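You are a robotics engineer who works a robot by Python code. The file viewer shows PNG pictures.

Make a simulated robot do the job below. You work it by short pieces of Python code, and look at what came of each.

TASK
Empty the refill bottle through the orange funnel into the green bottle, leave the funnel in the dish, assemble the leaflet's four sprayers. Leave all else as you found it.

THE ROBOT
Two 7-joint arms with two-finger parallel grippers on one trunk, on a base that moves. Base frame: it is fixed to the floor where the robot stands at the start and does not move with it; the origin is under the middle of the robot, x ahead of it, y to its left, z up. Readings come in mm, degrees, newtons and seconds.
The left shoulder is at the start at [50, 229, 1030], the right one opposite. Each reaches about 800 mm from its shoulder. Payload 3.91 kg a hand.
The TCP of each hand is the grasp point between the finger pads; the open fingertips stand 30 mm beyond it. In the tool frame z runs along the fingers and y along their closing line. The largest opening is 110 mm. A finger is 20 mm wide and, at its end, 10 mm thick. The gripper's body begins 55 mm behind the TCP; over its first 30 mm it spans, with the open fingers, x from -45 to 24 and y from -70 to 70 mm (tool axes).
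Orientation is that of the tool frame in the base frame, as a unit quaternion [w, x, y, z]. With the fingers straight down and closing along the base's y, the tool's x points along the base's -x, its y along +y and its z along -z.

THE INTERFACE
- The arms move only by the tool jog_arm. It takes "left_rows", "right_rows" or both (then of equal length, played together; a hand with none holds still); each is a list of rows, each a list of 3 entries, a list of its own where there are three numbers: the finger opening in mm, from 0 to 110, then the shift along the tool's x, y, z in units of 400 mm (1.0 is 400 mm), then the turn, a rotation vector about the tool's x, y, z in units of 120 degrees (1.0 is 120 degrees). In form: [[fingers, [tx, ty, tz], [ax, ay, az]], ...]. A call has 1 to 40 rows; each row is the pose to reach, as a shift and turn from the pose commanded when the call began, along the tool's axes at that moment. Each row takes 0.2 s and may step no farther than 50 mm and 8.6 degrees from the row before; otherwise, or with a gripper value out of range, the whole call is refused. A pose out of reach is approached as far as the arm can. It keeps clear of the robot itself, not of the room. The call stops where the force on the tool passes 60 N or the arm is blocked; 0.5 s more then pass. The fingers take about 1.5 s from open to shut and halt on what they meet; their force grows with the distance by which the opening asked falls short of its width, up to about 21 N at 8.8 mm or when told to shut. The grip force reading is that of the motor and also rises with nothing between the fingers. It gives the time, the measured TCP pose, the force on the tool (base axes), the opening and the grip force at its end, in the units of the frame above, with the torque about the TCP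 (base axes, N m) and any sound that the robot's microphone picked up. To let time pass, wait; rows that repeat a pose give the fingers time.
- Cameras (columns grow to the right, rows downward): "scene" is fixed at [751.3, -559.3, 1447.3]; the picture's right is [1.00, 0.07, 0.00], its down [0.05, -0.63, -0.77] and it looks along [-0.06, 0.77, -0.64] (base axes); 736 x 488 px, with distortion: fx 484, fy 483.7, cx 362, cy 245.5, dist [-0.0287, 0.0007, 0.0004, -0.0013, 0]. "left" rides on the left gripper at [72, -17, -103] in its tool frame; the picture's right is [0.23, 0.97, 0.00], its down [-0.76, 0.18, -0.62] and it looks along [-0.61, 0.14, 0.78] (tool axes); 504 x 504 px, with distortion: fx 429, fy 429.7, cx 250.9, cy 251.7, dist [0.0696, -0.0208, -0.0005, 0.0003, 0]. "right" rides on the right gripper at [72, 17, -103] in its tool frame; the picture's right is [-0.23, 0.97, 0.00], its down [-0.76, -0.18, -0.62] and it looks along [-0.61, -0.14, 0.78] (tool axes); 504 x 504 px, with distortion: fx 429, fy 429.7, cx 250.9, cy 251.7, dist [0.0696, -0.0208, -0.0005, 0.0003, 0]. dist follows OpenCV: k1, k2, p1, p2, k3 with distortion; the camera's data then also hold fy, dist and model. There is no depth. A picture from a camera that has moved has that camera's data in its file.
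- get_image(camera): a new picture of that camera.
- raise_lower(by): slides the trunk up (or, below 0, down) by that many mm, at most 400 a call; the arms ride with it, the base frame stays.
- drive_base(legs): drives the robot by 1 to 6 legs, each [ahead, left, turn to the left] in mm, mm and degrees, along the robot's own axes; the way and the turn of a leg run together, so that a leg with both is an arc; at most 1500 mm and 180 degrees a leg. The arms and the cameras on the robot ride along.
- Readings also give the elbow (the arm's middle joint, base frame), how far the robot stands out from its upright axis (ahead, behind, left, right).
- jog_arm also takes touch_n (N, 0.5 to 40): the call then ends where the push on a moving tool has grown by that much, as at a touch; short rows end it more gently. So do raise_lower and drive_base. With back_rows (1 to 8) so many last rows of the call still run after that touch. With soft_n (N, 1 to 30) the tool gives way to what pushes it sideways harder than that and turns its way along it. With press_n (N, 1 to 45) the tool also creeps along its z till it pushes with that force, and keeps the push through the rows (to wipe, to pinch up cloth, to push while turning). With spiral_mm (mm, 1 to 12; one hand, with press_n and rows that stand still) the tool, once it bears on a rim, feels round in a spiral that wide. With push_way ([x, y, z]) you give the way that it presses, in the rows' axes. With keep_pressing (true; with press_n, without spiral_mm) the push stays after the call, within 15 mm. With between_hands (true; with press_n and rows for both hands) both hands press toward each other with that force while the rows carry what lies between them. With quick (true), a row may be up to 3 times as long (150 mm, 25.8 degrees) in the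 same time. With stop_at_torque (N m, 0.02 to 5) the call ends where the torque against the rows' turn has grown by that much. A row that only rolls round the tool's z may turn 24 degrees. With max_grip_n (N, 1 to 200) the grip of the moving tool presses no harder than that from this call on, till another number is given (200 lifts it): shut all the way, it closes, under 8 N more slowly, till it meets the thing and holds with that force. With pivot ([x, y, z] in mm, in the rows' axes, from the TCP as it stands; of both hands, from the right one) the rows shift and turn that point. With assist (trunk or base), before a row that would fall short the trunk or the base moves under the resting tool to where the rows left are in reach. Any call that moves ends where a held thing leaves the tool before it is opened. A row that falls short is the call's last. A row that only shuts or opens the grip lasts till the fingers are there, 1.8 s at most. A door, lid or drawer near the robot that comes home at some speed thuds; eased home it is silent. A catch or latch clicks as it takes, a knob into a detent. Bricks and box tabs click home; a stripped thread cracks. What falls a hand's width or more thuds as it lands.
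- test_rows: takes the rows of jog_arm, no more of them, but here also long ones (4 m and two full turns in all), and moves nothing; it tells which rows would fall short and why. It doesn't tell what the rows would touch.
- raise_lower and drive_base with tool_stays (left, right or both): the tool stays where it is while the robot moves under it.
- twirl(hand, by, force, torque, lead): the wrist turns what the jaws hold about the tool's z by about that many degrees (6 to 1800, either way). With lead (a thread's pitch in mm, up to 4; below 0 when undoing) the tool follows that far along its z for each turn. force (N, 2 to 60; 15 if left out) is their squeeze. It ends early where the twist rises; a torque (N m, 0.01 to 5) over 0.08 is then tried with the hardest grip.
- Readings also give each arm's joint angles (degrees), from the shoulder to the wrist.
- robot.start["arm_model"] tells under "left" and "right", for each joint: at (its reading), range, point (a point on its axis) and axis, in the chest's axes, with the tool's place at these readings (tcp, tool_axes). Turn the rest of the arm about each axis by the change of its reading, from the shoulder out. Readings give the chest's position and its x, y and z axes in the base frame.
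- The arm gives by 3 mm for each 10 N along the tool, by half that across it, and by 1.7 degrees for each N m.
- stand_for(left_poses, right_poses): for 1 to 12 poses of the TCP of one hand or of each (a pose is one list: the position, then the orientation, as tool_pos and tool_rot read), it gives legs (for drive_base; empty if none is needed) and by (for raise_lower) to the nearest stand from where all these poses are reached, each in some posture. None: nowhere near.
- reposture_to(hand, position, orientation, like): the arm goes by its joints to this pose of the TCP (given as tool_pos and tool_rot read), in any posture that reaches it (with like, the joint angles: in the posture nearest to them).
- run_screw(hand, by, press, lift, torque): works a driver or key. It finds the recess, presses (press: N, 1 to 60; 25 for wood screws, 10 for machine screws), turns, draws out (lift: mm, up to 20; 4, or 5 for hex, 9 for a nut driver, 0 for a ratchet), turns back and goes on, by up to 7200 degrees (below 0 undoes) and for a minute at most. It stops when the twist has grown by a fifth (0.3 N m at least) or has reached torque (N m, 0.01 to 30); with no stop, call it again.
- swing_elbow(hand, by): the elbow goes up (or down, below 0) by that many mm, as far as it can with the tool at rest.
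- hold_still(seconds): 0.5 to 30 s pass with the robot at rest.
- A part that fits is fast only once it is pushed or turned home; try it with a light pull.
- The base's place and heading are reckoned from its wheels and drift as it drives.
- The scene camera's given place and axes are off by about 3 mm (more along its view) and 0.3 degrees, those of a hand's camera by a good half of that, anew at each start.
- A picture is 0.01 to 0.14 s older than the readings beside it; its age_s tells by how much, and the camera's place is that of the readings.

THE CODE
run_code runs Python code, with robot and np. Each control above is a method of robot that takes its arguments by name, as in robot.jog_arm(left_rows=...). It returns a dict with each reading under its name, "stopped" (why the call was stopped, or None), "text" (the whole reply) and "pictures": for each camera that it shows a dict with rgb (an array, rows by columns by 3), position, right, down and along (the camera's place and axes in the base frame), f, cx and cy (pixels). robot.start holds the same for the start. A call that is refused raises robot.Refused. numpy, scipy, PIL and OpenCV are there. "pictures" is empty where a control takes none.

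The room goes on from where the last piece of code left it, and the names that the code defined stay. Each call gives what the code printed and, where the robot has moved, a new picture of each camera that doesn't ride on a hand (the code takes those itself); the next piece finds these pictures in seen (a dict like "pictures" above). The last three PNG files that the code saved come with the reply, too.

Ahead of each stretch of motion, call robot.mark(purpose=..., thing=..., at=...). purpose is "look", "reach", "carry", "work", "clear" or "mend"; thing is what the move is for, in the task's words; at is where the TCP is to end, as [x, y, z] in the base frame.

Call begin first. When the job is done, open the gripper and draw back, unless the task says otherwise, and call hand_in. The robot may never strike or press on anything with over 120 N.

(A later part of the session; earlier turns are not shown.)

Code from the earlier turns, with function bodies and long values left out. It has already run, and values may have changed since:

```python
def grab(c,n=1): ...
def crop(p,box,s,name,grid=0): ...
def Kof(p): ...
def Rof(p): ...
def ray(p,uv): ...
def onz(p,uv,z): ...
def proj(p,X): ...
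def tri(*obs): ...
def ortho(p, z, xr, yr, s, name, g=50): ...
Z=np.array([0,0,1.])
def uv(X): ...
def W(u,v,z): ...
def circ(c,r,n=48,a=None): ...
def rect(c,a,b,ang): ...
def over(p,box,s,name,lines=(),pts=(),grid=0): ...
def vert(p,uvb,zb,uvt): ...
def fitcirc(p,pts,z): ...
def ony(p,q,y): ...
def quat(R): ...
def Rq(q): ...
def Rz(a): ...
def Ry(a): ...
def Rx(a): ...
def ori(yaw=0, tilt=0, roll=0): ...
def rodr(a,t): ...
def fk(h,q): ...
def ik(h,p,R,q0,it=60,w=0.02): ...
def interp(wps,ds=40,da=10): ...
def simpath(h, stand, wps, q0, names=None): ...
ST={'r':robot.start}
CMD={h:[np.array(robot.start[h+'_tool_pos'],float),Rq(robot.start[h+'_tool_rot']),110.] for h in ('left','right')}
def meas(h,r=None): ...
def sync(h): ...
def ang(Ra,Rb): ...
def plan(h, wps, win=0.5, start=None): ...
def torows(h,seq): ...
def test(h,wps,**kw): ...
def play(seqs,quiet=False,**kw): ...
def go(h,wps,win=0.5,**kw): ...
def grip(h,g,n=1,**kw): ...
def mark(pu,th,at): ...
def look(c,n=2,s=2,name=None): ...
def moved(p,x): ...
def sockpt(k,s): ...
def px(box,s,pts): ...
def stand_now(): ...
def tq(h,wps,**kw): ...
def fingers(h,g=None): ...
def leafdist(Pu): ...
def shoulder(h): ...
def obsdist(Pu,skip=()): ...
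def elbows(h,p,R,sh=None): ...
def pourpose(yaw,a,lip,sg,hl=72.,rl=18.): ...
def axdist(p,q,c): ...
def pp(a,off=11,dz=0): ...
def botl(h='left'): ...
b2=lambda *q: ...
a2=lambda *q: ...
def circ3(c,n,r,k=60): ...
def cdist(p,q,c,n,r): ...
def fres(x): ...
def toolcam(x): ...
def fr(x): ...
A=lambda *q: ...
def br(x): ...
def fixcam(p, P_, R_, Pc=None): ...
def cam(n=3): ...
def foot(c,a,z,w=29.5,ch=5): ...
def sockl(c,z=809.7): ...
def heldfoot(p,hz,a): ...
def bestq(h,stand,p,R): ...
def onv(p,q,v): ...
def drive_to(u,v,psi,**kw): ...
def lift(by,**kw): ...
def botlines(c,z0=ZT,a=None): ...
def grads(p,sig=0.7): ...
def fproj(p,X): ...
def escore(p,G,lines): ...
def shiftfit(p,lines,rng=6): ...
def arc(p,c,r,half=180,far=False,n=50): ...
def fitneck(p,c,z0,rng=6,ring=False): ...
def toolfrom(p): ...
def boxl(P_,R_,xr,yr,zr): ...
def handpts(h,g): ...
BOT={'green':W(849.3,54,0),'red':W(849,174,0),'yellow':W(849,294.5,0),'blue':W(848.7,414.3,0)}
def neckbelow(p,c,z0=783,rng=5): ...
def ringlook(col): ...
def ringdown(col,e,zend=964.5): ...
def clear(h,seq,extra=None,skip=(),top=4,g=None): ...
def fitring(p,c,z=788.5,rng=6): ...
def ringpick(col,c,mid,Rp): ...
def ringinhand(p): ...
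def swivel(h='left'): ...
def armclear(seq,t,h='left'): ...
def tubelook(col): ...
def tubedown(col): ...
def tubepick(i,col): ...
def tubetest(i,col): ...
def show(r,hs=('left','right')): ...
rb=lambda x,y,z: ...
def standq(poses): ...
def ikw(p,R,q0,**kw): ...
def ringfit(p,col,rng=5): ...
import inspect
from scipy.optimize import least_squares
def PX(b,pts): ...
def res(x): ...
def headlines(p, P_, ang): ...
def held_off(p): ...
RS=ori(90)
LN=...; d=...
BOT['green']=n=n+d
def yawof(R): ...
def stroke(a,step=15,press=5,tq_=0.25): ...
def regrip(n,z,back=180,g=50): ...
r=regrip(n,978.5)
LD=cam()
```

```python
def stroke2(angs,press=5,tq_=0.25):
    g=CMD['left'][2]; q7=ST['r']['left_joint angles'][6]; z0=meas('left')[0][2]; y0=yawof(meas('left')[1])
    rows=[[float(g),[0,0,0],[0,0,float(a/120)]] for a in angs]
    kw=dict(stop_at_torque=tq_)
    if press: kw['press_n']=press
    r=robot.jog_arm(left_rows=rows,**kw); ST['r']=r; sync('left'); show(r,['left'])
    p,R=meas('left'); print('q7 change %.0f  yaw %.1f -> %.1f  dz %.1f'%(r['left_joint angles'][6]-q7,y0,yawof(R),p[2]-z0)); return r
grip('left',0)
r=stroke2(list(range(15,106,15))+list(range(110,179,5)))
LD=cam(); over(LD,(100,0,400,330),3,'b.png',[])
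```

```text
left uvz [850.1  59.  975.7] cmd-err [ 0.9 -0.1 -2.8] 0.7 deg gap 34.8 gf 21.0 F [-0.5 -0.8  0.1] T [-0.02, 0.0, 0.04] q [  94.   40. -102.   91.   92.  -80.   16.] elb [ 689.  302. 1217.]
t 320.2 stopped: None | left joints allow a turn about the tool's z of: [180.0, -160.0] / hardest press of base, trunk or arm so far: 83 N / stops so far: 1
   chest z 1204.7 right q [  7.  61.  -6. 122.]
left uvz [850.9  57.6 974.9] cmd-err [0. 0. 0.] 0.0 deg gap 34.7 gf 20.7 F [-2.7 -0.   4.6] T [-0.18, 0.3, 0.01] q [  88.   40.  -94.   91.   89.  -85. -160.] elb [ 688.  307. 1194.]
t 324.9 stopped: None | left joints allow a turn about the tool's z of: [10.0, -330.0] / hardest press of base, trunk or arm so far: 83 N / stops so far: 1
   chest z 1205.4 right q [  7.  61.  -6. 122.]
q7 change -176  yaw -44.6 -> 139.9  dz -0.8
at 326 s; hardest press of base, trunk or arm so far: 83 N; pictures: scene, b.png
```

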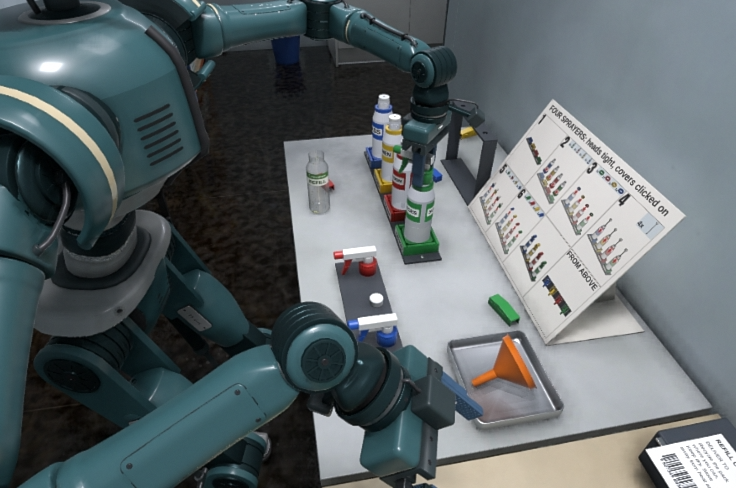

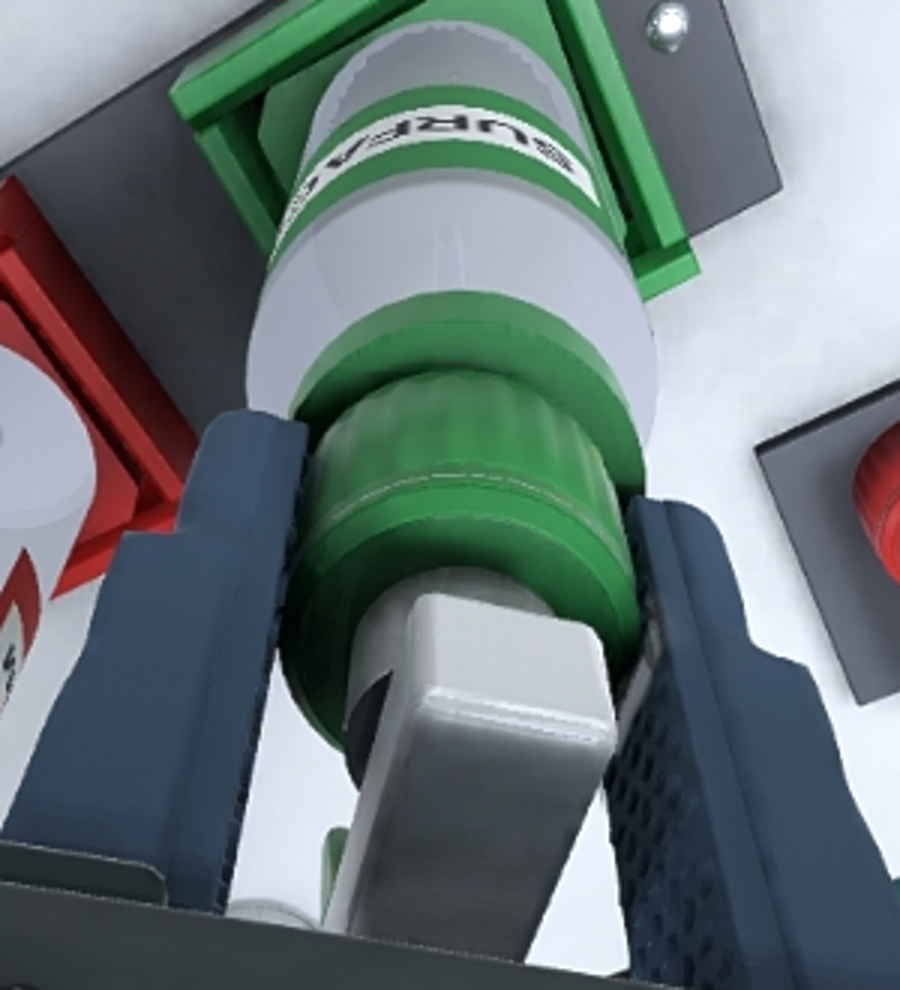

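```python
r=regrip(n,978,back=328,g=52)
LD=cam(); over(LD,(100,0,400,330),3,'a.png',[circ(np.r_[LD['P'][:2],941],18.3),circ(np.r_[LD['P'][:2],965.2],18.3)])
if not r['stopped']:
    grip('left',0)
    r=stroke2(list(range(12,330,12))+[330])
    LD=cam(); over(LD,(100,0,400,330),3,'b.png',[])
```

```text
left uvz [849.6  59.7 976.1] cmd-err [ 0.3  0.7 -1.9] 0.6 deg gap 51.8 gf 0.2 F [-0.  -0.2 -0.3] T [0.0, -0.01, -0.01] q [  92.   40. -100.   92.   92.  -81.  169.] elb [ 691.  308. 1211.]
t 334.3 stopped: None | left joints allow a turn about the tool's z of: [340.0, 0.0] / hardest press of base, trunk or arm so far: 83 N / stops so far: 1
   chest z 1207.6 right q [  7.  61.  -6. 122.]
left uvz [849.5  59.8 976.2] cmd-err [ 0.3  0.8 -1.8] 0.6 deg gap 35.0 gf 21.1 F [-0.5  0.1 -0.4] T [0.01, 0.0, -0.02] q [  92.   40. -100.   92.   92.  -81.  169.] elb [ 691.  308. 1211.]
t 336.6 stopped: None | left joints allow a turn about the tool's z of: [340.0, 0.0] / hardest press of base, trunk or arm so far: 83 N / stops so far: 1
   chest z 1207.5 right q [  7.  61.  -6. 122.]
left uvz [850.2  59.  975.2] cmd-err [0. 0. 0.] 0.0 deg gap 35.0 gf 21.0 F [-0.  -0.6  0.9] T [-0.01, -0.13, -0.25] q [ 90.  41. -97.  92.  89. -83. 105.] elb [ 687.  311. 1204.]
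t 338.6 stopped: stopped in row 7 (left hand): the torque grew by the amount asked; the commanded pose is now the measured one | left joints allow a turn about the tool's z of: [270.0, -60.0] / hardest press of base, trunk or arm so far: 83 N / stops so far: 1 / stopped in row 7 (left hand): the torque grew by the amount asked; the commanded pose is now the measured one
   chest z 1207.5 right q [  7.  61.  -6. 122.]
q7 change -64  yaw 108.2 -> 44.0  dz -1.0
at 339 s; hardest press of base, trunk or arm so far: 83 N; pictures: scene, a.png, b.png
```

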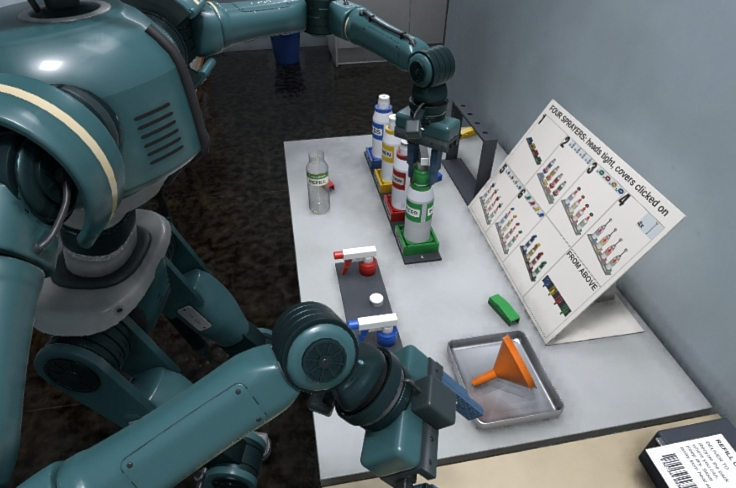

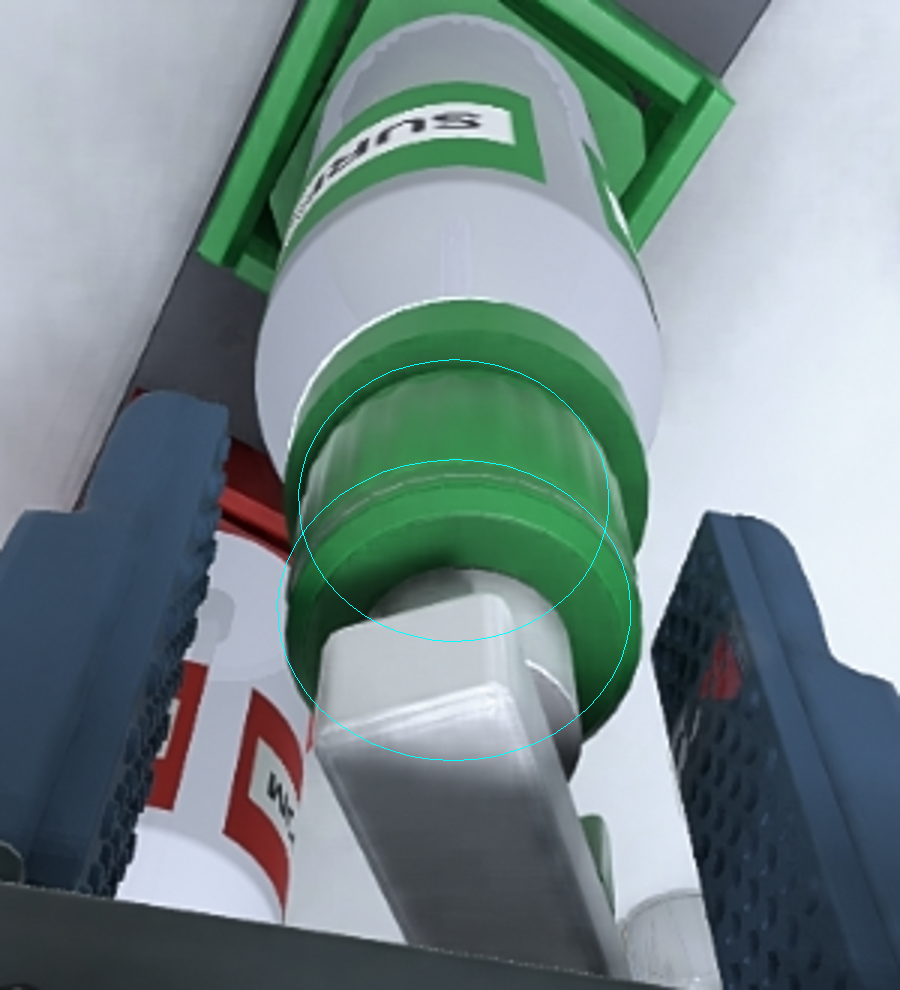

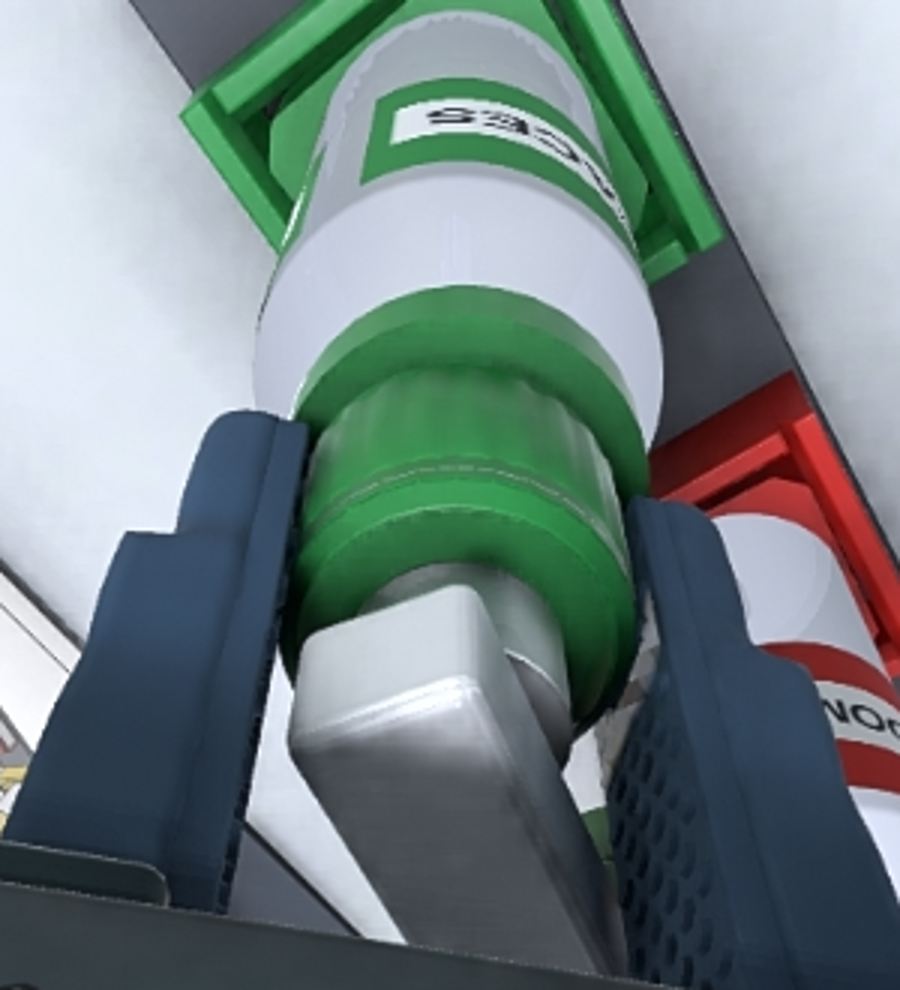

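```python
mark('mend','green spray head',n+Z*977)
r=stroke2([-8,-16,-26,-38,-50,-60],press=1.5,tq_=0.8)
LD=cam(); over(LD,(100,0,400,330),3,'b.png',headlines(LD,np.r_[LD['P'][:2],941],yawof(LD['R'])+180+35))
```

```text
left uvz [849.4  60.1 977.1] cmd-err [0. 0. 0.] 0.0 deg gap 34.9 gf 20.8 F [-0.7  0.3  2.5] T [0.2, 0.19, -0.06] q [ 88.  41. -94.  92.  88. -85. 165.] elb [ 687.  310. 1195.]
t 340.9 stopped: None | left joints allow a turn about the tool's z of: [330.0, 0.0] / hardest press of base, trunk or arm so far: 83 N / stops so far: 1
   chest z 1207.5 right q [  7.  61.  -6. 122.]
q7 change 60  yaw 44.0 -> 104.5  dz 1.9
at 341 s; hardest press of base, trunk or arm so far: 83 N; pictures: scene, b.png
```

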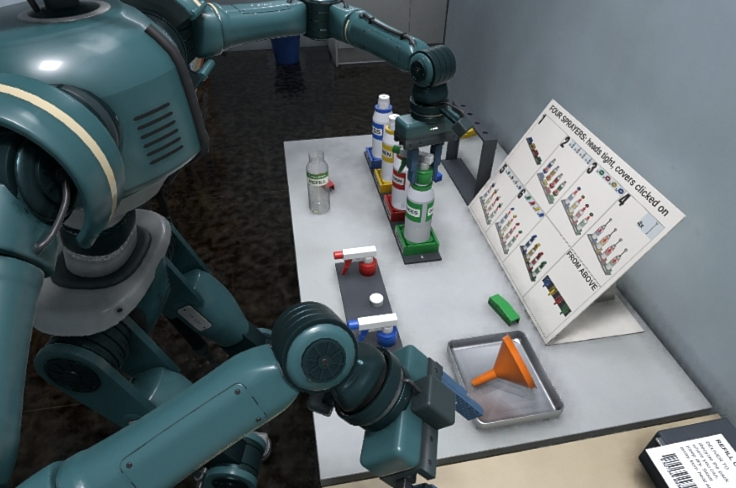

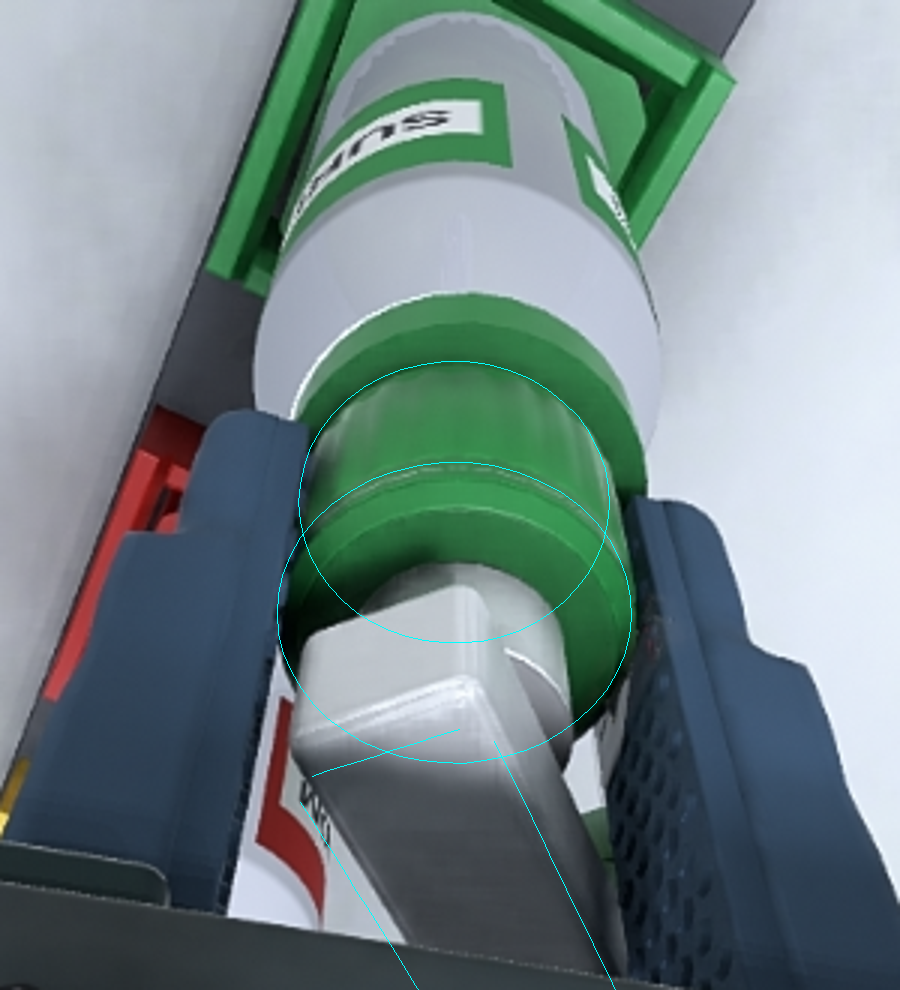

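```python
def regrip(n,z,back=180,g=52):
    p0,R0_,_=CMD['left']; zt=z+67; rows=[]; sg=np.sign(back); b=abs(back)
    def row(P_,a): rows.append([float(g),list(map(float,R0_.T@(P_-p0)/400)),[0,0,float(-sg*a/120)]])
    for s,a in [(.25,0),(.65,0),(.92,4),(1,12)]: row(np.r_[(p0+(n-p0)*s)[:2],p0[2]+(zt-p0[2])*s],a)
    N=int(np.ceil((b-24)/23))
    for i in range(N): row(n+Z*zt,12+(b-24)*(i+1)/N)
    for s,a in [(.92,4),(.65,0),(.3,0),(.08,0),(0,0)]: row(n+Z*(z+67*s),b-a)
    grip('left',g,quiet=True)
    r=robot.jog_arm(left_rows=rows); ST['r']=r; CMD['left']=[n+Z*z,R0_@Rz(-back),g]; show(r,['left'])
    if r['stopped']: sync('left')
    return r
def ramp(a,step=20):
    N=int(np.ceil(abs(a)/step)); return [a*(i+1)/N for i in range(N)]
r=regrip(n,977.5,back=-325)
if not r['stopped']:
    grip('left',0,quiet=True)
    r=stroke2(ramp(-326),press=1.5,tq_=0.5)
    LD=cam(); over(LD,(100,0,400,330),3,'b.png',headlines(LD,np.r_[LD['P'][:2],943.5],yawof(LD['R'])+180))
```

```text
left uvz [848.7  58.6 976.2] cmd-err [-0.6 -0.4 -1.3] 0.5 deg gap 51.7 gf 0.1 F [0.  0.1 0.5] T [0.04, 0.02, -0.04] q [  84.   41.  -90.   92.   86.  -86. -160.] elb [ 686.  314. 1188.]
t 350.4 stopped: None | left joints allow a turn about the tool's z of: [10.0, -330.0] / hardest press of base, trunk or arm so far: 83 N / stops so far: 1
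   chest z 1209.6 right q [  7.  61.  -6. 122.]
left uvz [850.4  59.7 979.7] cmd-err [0. 0. 0.] 0.0 deg gap 35.0 gf 20.7 F [-1.1 -1.5  2.7] T [-0.06, -0.03, -0.03] q [  67.   38.  -65.   92.   72. -101.  164.] elb [ 675.  299. 1118.]
t 355.2 stopped: None | left joints allow a turn about the tool's z of: [330.0, -10.0] / hardest press of base, trunk or arm so far: 83 N / stops so far: 1
   chest z 1209.6 right q [  7.  61.  -6. 122.]
q7 change 323  yaw 139.6 -> 105.7  dz 3.6
at 356 s; hardest press of base, trunk or arm so far: 83 N; pictures: scene, b.png
```

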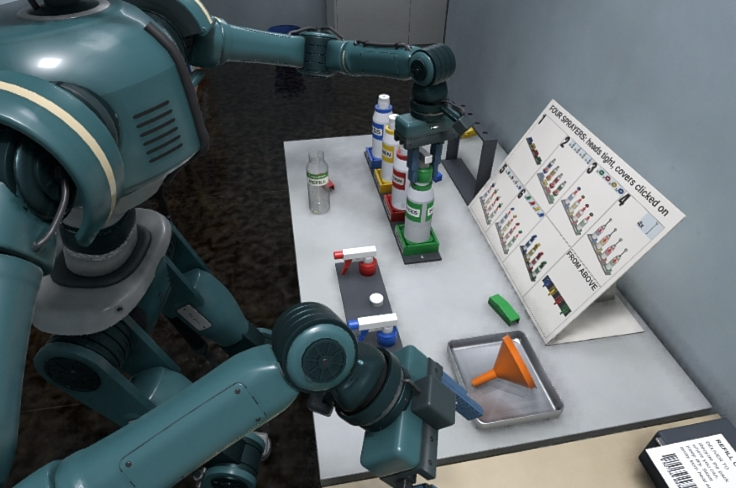

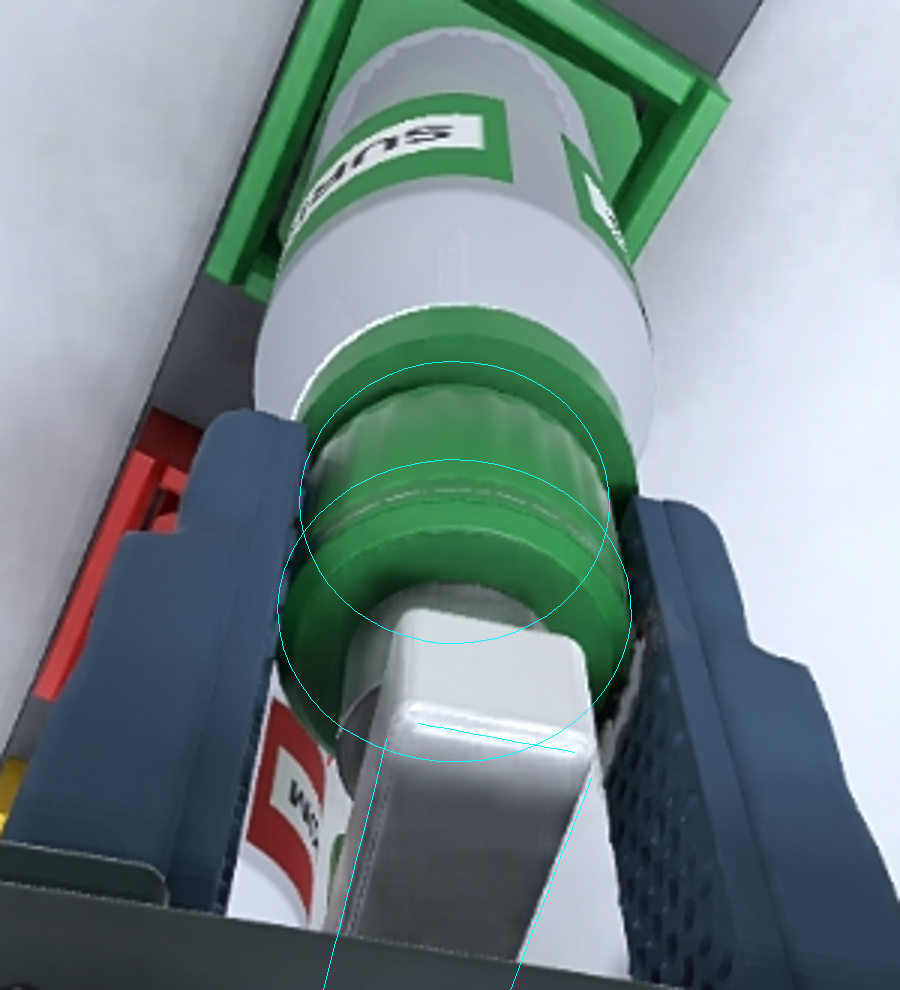

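```python
def collarfit(p,c,zb,rng=5):
    c=np.r_[c[:2],0]
    d,s=shiftfit(p,[arc(p,c+Z*(zb+24.2),18.3,70,n=50),arc(p,c+Z*(zb+27.8),16.2,65,n=50),arc(p,c+Z*(zb+.3),18.0,55,n=30)],rng); print('collar',uv(c+d)[:2],'rel tool',uv(c+d-p['P'])[:2],'%.2f'%s); return c+d
c=collarfit(LD,n,943.8)
over(LD,(100,0,400,330),3,'a.png',[arc(LD,c+Z*(943.8+24.2),18.3,70),arc(LD,c+Z*(943.8+27.8),16.2,65),arc(LD,c+Z*944.1,18,55)])
r=regrip(c,980,back=-325)
LD=cam(); c=collarfit(LD,c,943.8)
over(LD,(100,0,400,330),3,'b.png',[arc(LD,c+Z*(943.8+24.2),18.3,70),arc(LD,c+Z*(943.8+27.8),16.2,65),arc(LD,c+Z*944.1,18,55)]+headlines(LD,c+Z*943.8,105.7+180)[:3])
```

```text
collar [853.2  53.1] rel tool [ 2.7 -6.2] 4.20
left uvz [853.4  53.9 977.3] cmd-err [ 0.2  0.8 -2.7] 0.5 deg gap 51.6 gf 0.1 F [-0.2 -0.  -0.7] T [-0.04, -0.02, 0.01] q [  78.   39.  -79.   90.   81.  -93. -159.] elb [ 684.  299. 1157.]
t 364.6 stopped: None | left joints allow a turn about the tool's z of: [10.0, -340.0] / hardest press of base, trunk or arm so far: 83 N / stops so far: 1
   chest z 1205.5 right q [  7.  61.  -6. 122.]
collar [856.3  55.8] rel tool [2.9 2.5] 4.27
at 365 s; hardest press of base, trunk or arm so far: 83 N; pictures: scene, a.png, b.png
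```

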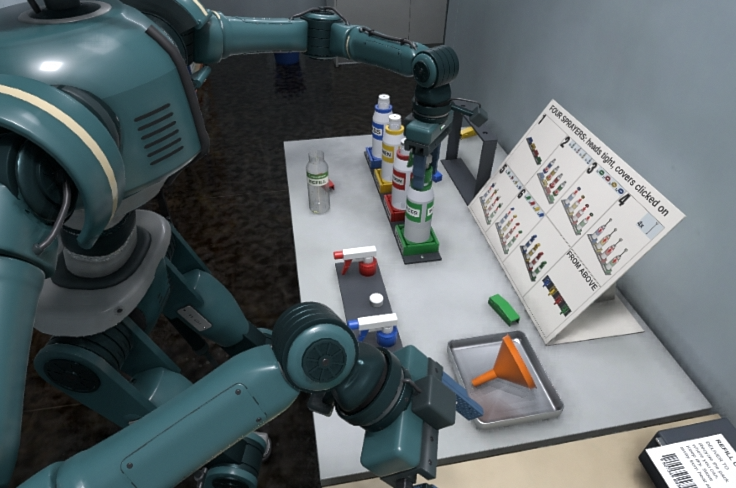

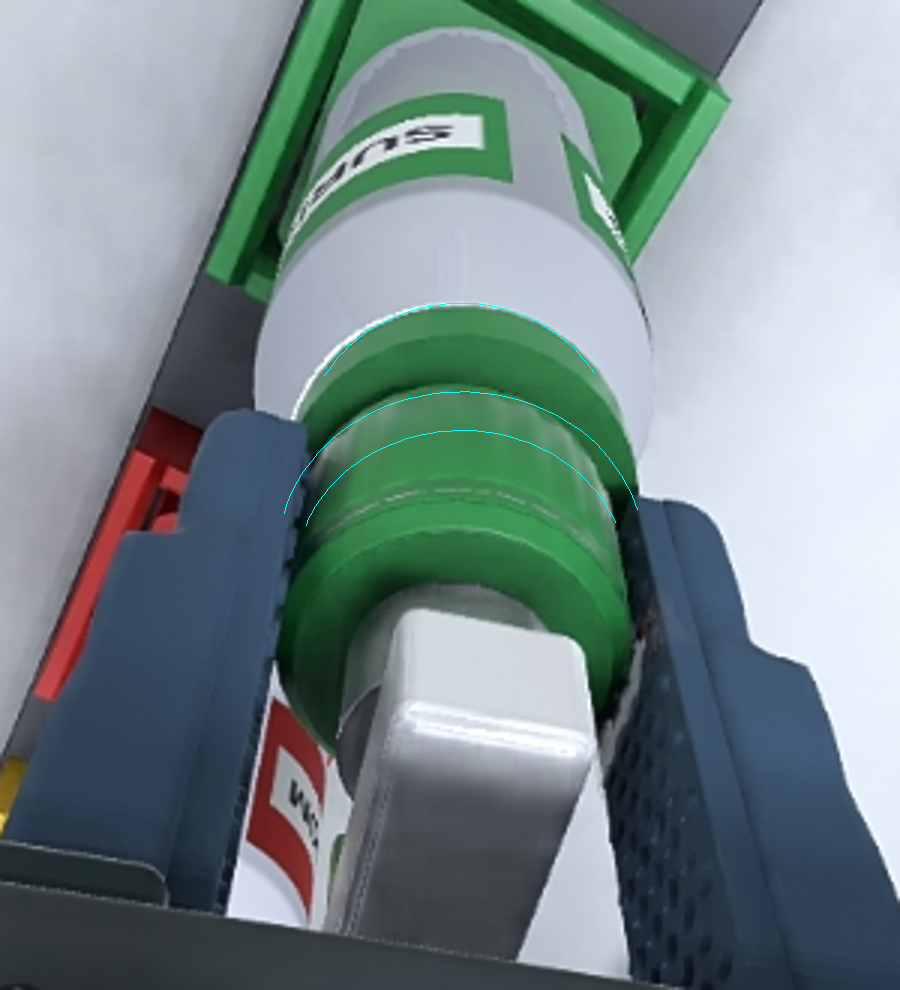

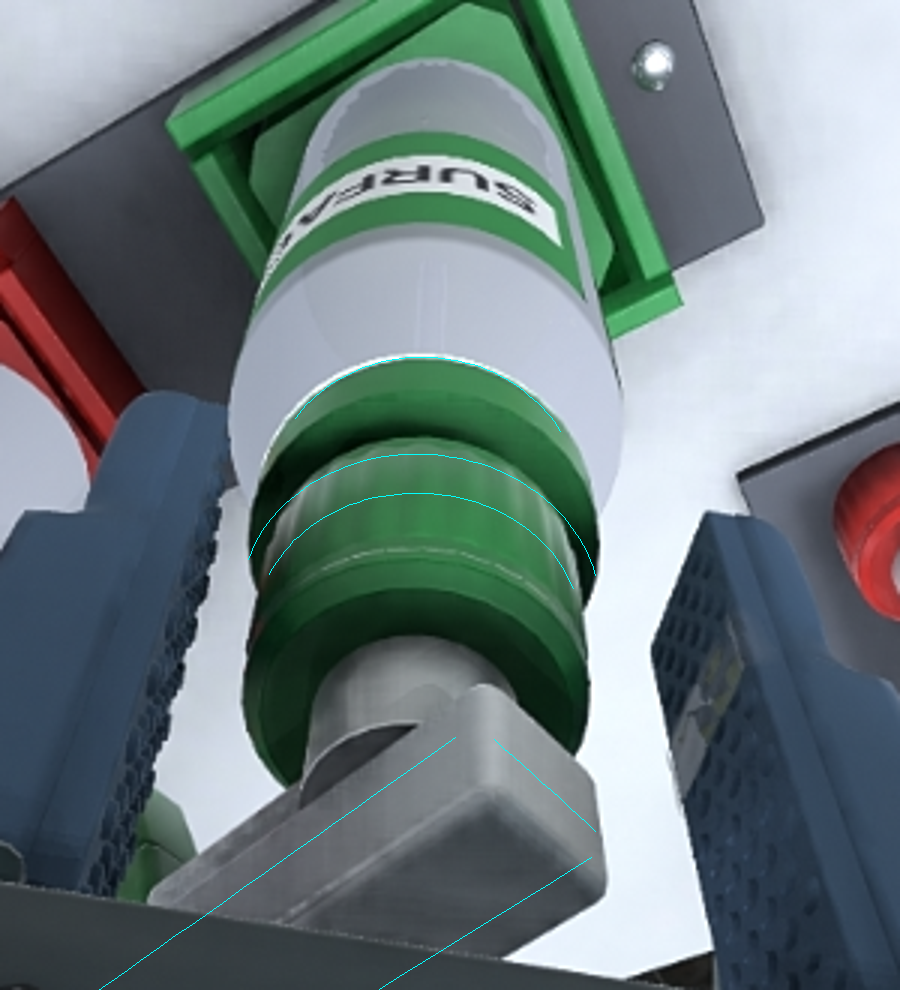

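```python
b_=((100,0,400,330),3)
top=PX(b_,[(300,577),(350,556),(425,549),(490,565),(545,598)]); ch=PX(b_,[(300,633),(360,597),(425,589),(490,605),(550,650)]); bot=PX(b_,[(330,468),(380,443),(430,437),(490,452),(540,488)])
sil=PX(b_,[(244,700),(590,700),(252,745),(586,740)])
def rs(x):
    o=[]
    for q,r_,z_ in ((top,18.3,24.2),(ch,16.2,27.8),(bot,18.1,0),(sil,18.3,24.2)): o+=[np.linalg.norm(uv(onz(LD,a,x[2]+z_))[:2]-x[:2])-r_ for a in q]
    return o
f=least_squares(rs,[849,59,943.8]); print(f.x.round(1),np.round(f.fun,1))
f2=least_squares(lambda x:rs(np.r_[x,943.8]),[849,59]); print(f2.x.round(1),np.round(f2.fun,1))
def collarfit(p,c,zb,rng=2.5):
    c=np.r_[c[:2],0]
    d,s=shiftfit(p,[arc(p,c+Z*(zb+24.2),18.3,70,n=50),arc(p,c+Z*(zb+27.8),16.2,65,n=50),arc(p,c+Z*(zb+.3),18.0,55,n=30)],rng); print('collar',uv(c+d)[:2],'rel tool',uv(c+d-p['P'])[:2],'%.2f'%s); return c+d
c=collarfit(LD,W(*f2.x,0),943.8,1.5)
over(LD,(100,0,400,330),3,'b.png',[arc(LD,c+Z*(943.8+24.2),18.3,70),arc(LD,c+Z*(943.8+27.8),16.2,65),arc(LD,c+Z*944.1,18,55)]+headlines(LD,c+Z*943.8,105.7+180)[:3])
```

```text
[849.3  59.7 947.3] [ 0.5  0.3  0.  -0.2 -0.2 -0.5 -0.2 -0.1 -0.1 -0.1 -0.3  0.1  0.3  0.2  0.1 -0.4 -0.4  0.2  0.1]
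[847.7  60.6] [ 0.6  0.2 -0.1 -0.3 -0.1 -0.5 -0.4 -0.3 -0.3 -0.  -0.   0.4  0.6  0.5  0.4  0.2  0.2  1.   0.9]
collar [847.4  60.8] rel tool [-6.   7.4] 4.06
at 365 s; hardest press of base, trunk or arm so far: 83 N; pictures: b.png
```

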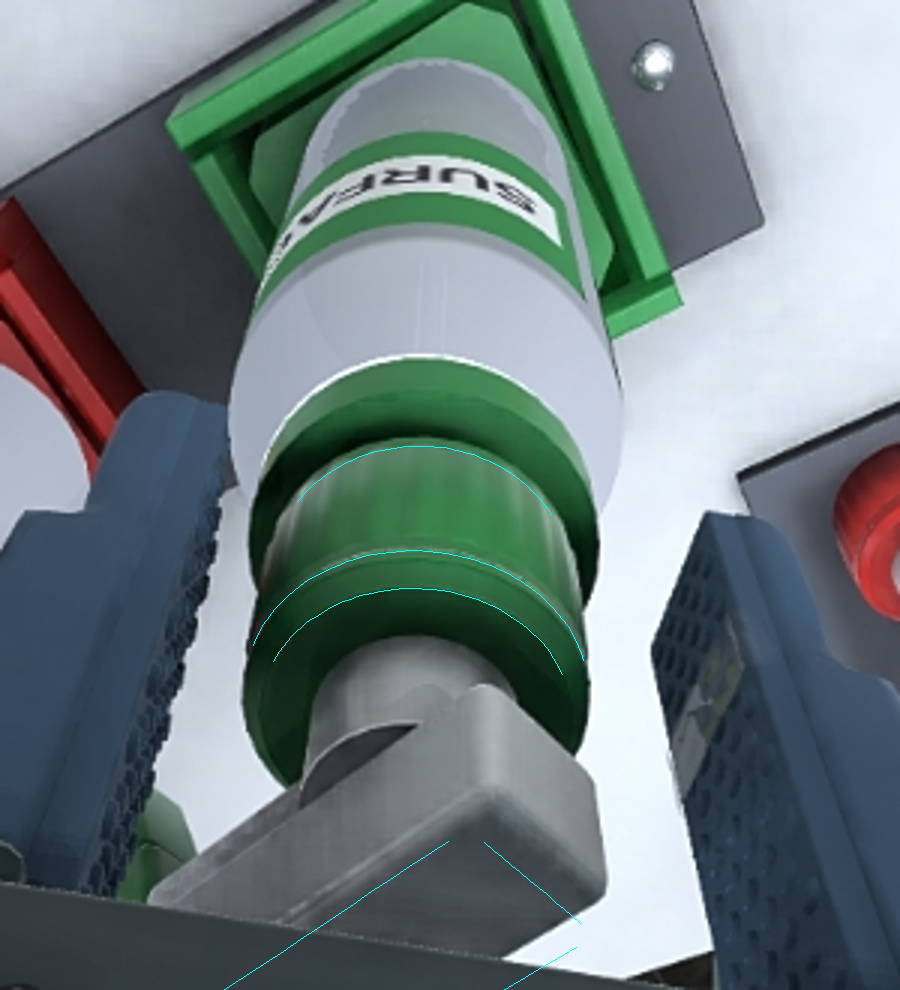

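```python
n=W(848.7,59.9,0); BOT['green']=n
go('left',[(n+Z*980,None,None,40)],win=0.3,quiet=True)
grip('left',0,quiet=True)
r=stroke2(ramp(-205),press=1.5,tq_=0.5)
y=yawof(CMD['left'][1]); 
go('left',[(n+Z*990,ori(y+25),None,25),(None,ori(y+49.3),None,25)],win=0.2)
LD=cam(); over(LD,(100,0,400,330),3,'b.png',[circ(n+Z*941.5,21.5),circ(n+Z*932,21.5),arc(LD,LD['P']-Z*(34-24.2),18.3,70),arc(LD,LD['P']-Z*34,18.1,60)])
print(yawof(LD['R']))
```

```text
left uvz [847.7  58.3 980.6] cmd-err [0. 0. 0.] 0.0 deg gap 34.5 gf 20.4 F [ 0.1 -0.7  0.8] T [-0.03, -0.02, 0.0] q [  66.   37.  -62.   92.   71. -103.   43.] elb [ 674.  297. 1109.]
t 372.7 stopped: None | left joints allow a turn about the tool's z of: [210.0, -130.0] / hardest press of base, trunk or arm so far: 83 N / stops so far: 1
   chest z 1205.5 right q [  7.  61.  -6. 122.]
q7 change 202  yaw 140.7 -> -14.4  dz 2.4
left uvz [850.2  61.2 988.3] cmd-err [ 1.5  1.3 -1.7] 0.4 deg gap 34.5 gf 21.4 F [ 0.2 -0.3  0. ] T [0.02, 0.0, -0.02] q [  66.   37.  -60.   92.   71. -104.   92.] elb [ 679.  296. 1110.]
t 374.5 stopped: None | left joints allow a turn about the tool's z of: [260.0, -80.0] / hardest press of base, trunk or arm so far: 83 N / stops so far: 1
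   chest z 1206.4 right q [  7.  61.  -6. 122.]
34.858986952113085
at 374 s; hardest press of base, trunk or arm so far: 83 N; pictures: scene, b.png
```

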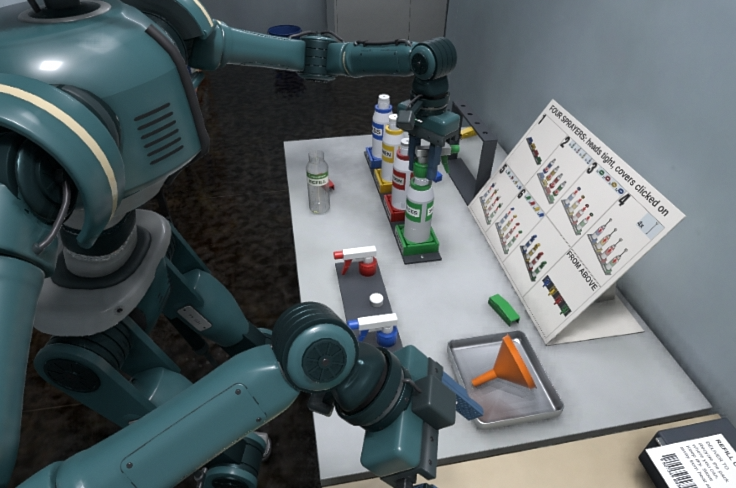

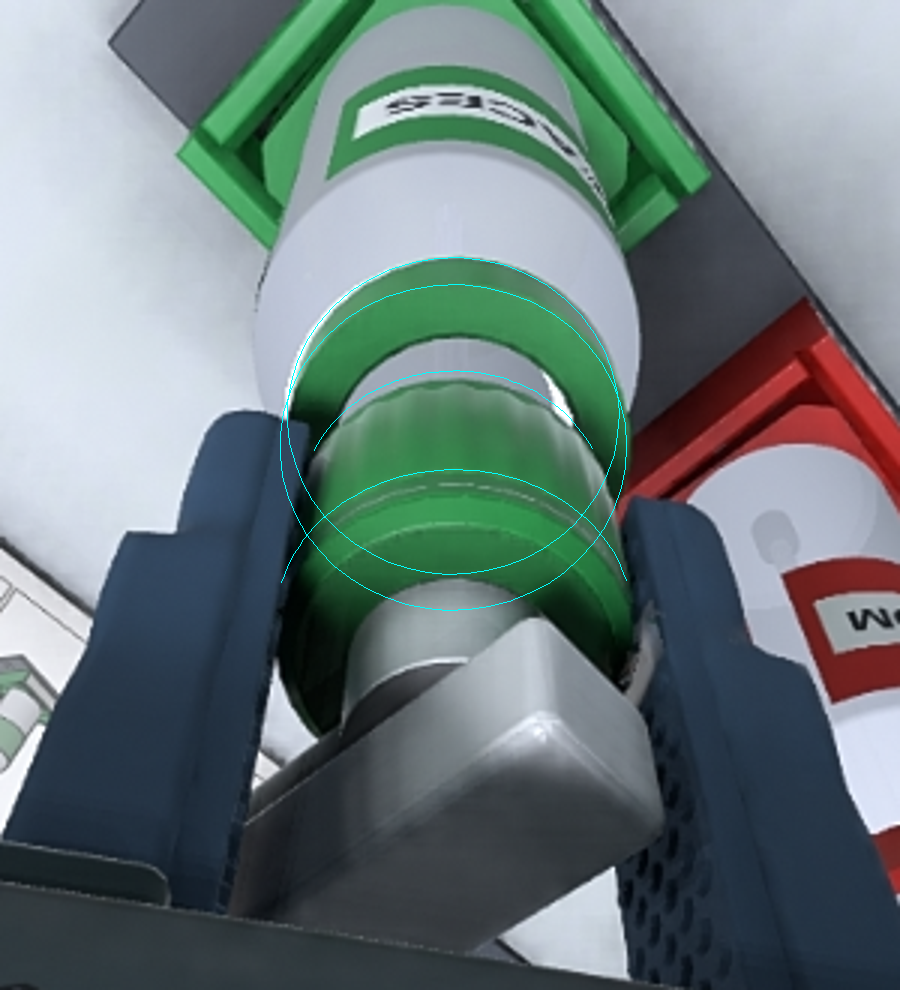

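```python
mark('work','green spray head',n+Z*976)
R_=ori(34.9+11)
r=go('left',[(n+Z*986,R_,None,18),(n+Z*975,R_,None,18)],win=0.1,touch_n=4)
r=stroke2(ramp(262),press=4,tq_=0.25)
LD=cam(); c=collarfit(LD,n,943.2)
over(LD,(100,0,400,330),3,'a.png',[arc(LD,c+Z*(943.2+24.2),18.3,70),arc(LD,c+Z*(943.2+27.8),16.2,65),arc(LD,c+Z*943.5,18,55)])
if not r['stopped']:
    r=regrip(n,979.5,back=325)
    LD=cam(); c=collarfit(LD,n,943.2)
    over(LD,(100,0,400,330),3,'b.png',[arc(LD,c+Z*(943.2+24.2),18.3,70),arc(LD,c+Z*(943.2+27.8),16.2,65),arc(LD,c+Z*943.5,18,55)])
```

```text
left uvz [850.2  60.5 979.8] cmd-err [1.5 0.6 4.8] 0.4 deg gap 34.5 gf 20.9 F [-0.5 -0.3 -0.1] T [-0.02, 0.05, 0.01] q [  65.   37.  -61.   92.   70. -103.  103.] elb [ 671.  298. 1107.]
t 376.0 stopped: stopped in row 5 (left hand): the force on the tool changed by as much as was asked; the commanded pose now lies on the row's line, as far along as the tool got | left joints allow a turn about the tool's z of: [270.0, -70.0] / hardest press of base, trunk or arm so far: 83 N / stops so far: 1 / stopped in row 5 (left hand): the force on the tool changed by as much as was asked; the commanded pose now lies on the row's line, as far along as the tool got
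   chest z 1207.7 right q [  7.  61.  -6. 122.]
left uvz [850.3  59.8 978.2] cmd-err [0. 0. 0.] 0.0 deg gap 34.5 gf 20.8 F [ 0.2 -0.   3.7] T [-0.04, 0.03, 0.05] q [  74.   40.  -74.   92.   78.  -95. -157.] elb [ 680.  310. 1143.]
t 379.4 stopped: None | left joints allow a turn about the tool's z of: [10.0, -330.0] / hardest press of base, trunk or arm so far: 83 N / stops so far: 1
   chest z 1207.8 right q [  7.  61.  -6. 122.]
q7 change -260  yaw 46.0 -> 143.8  dz -1.6
collar [848.4  61. ] rel tool [-2.   0.9] 3.82
left uvz [849.5  59.7 976.4] cmd-err [ 0.8 -0.2 -3.1] 0.2 deg gap 51.6 gf 0.0 F [0.  0.1 0.2] T [0.03, -0.01, -0.02] q [ 71.  39. -70.  92.  76. -98. 168.] elb [ 678.  304. 1132.]
t 386.2 stopped: None | left joints allow a turn about the tool's z of: [340.0, 0.0] / hardest press of base, trunk or arm so far: 83 N / stops so far: 1
   chest z 1209.6 right q [  7.  61.  -6. 122.]
collar [848.3  61.6] rel tool [-0.6  1.3] 3.68
at 387 s; hardest press of base, trunk or arm so far: 83 N; pictures: scene, a.png, b.png
```

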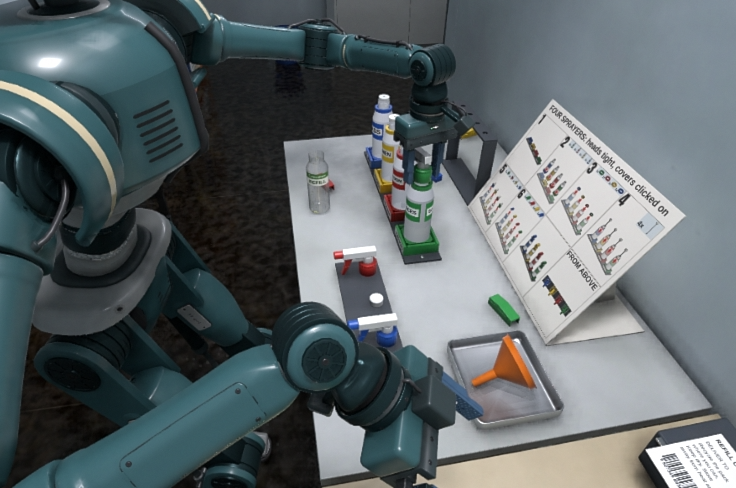

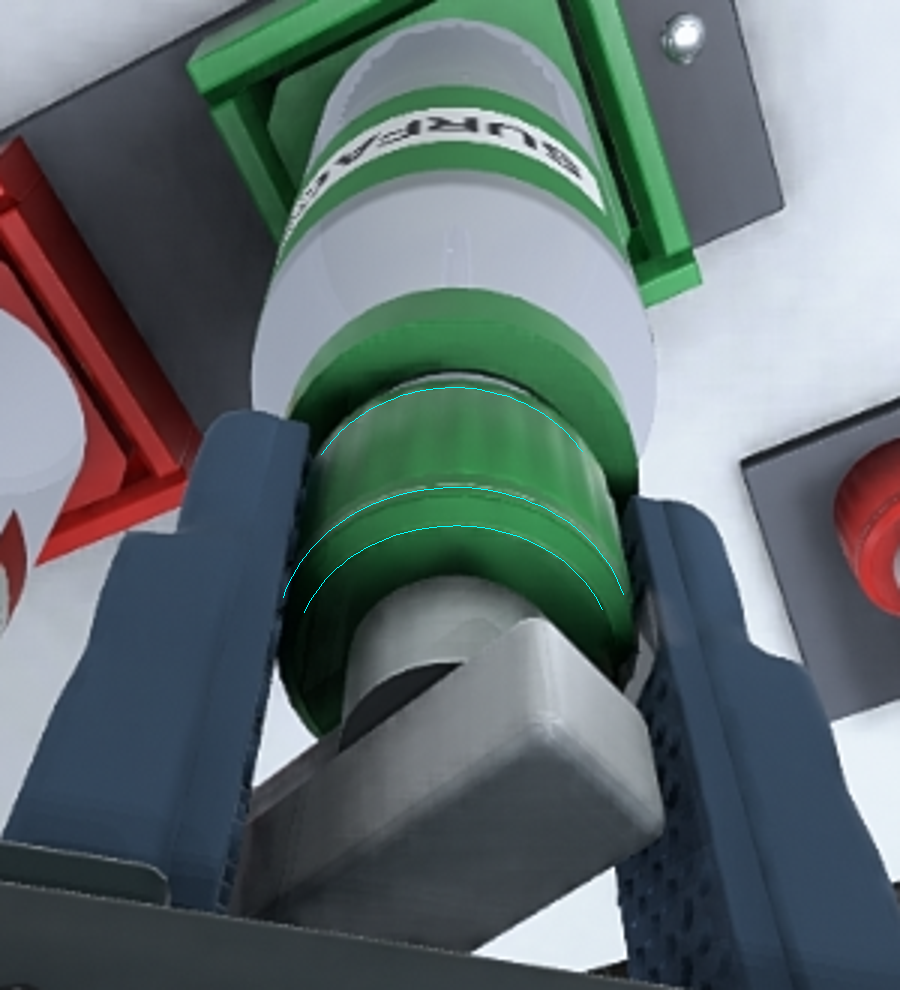

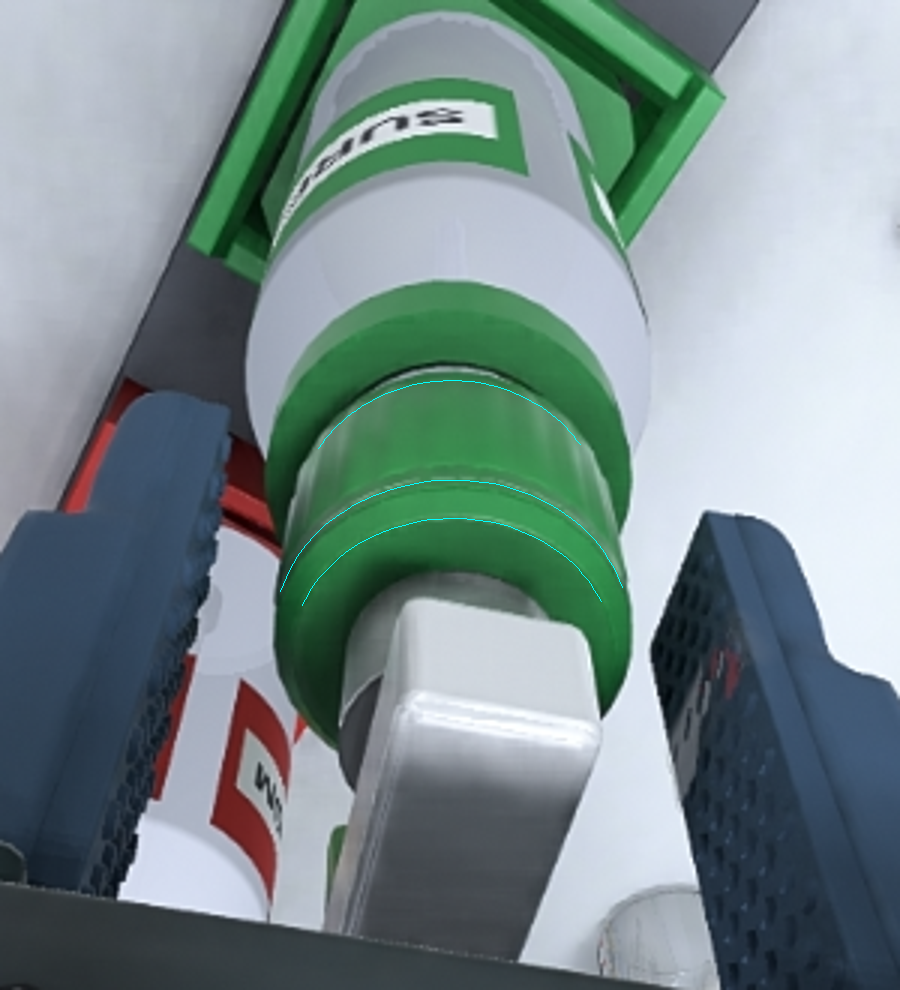

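```python
grip('left',0,quiet=True)
r=stroke2(ramp(252)+[261,267]+list(range(271,332,4)),press=4,tq_=0.3)
print(r['text'][-400:])
LD=cam(); over(LD,(100,0,400,330),3,'b.png',[])
```

```text
left uvz [847.2  59.4 975.8] cmd-err [0. 0. 0.] 0.0 deg gap 34.7 gf 20.7 F [ 0.8  0.2 -0.7] T [0.01, -0.03, 0.0] q [  76.   40.  -78.   92.   80.  -92. -122.] elb [ 679.  310. 1154.]
t 396.0 stopped: stopped in row 22 (left hand): the torque grew by the amount asked; the commanded pose is now the measured one | left joints allow a turn about the tool's z of: [50.0, -300.0] / hardest press of base, trunk or arm so far: 83 N / stops so far: 1 / stopped in row 22 (left hand): the torque grew by the amount asked; the commanded pose is now the measured one
   chest z 1209.5 right q [  7.  61.  -6. 122.]
q7 change -290  yaw 108.8 -> 178.0  dz -0.8
t (down, up): [-430.0, 73.0]
robot x, y, heading: [327.5, 29.4, 4.6]
stands out: [597.0, 295.0, 483.0, 573.0]
chest position: [324.7, 29.0, 1209.5]
chest axes: [[0.9969, 0.0786, 0.0], [-0.0786, 0.9969, 0.0], [0.0, 0.0, 1.0]]
hardest press of base, trunk or arm so far: 83 N
stops so far: 1
stopped in row 22 (left hand): the torque grew by the amount asked; the commanded pose is now the measured one
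at 397 s; hardest press of base, trunk or arm so far: 83 N; pictures: scene, b.png
```

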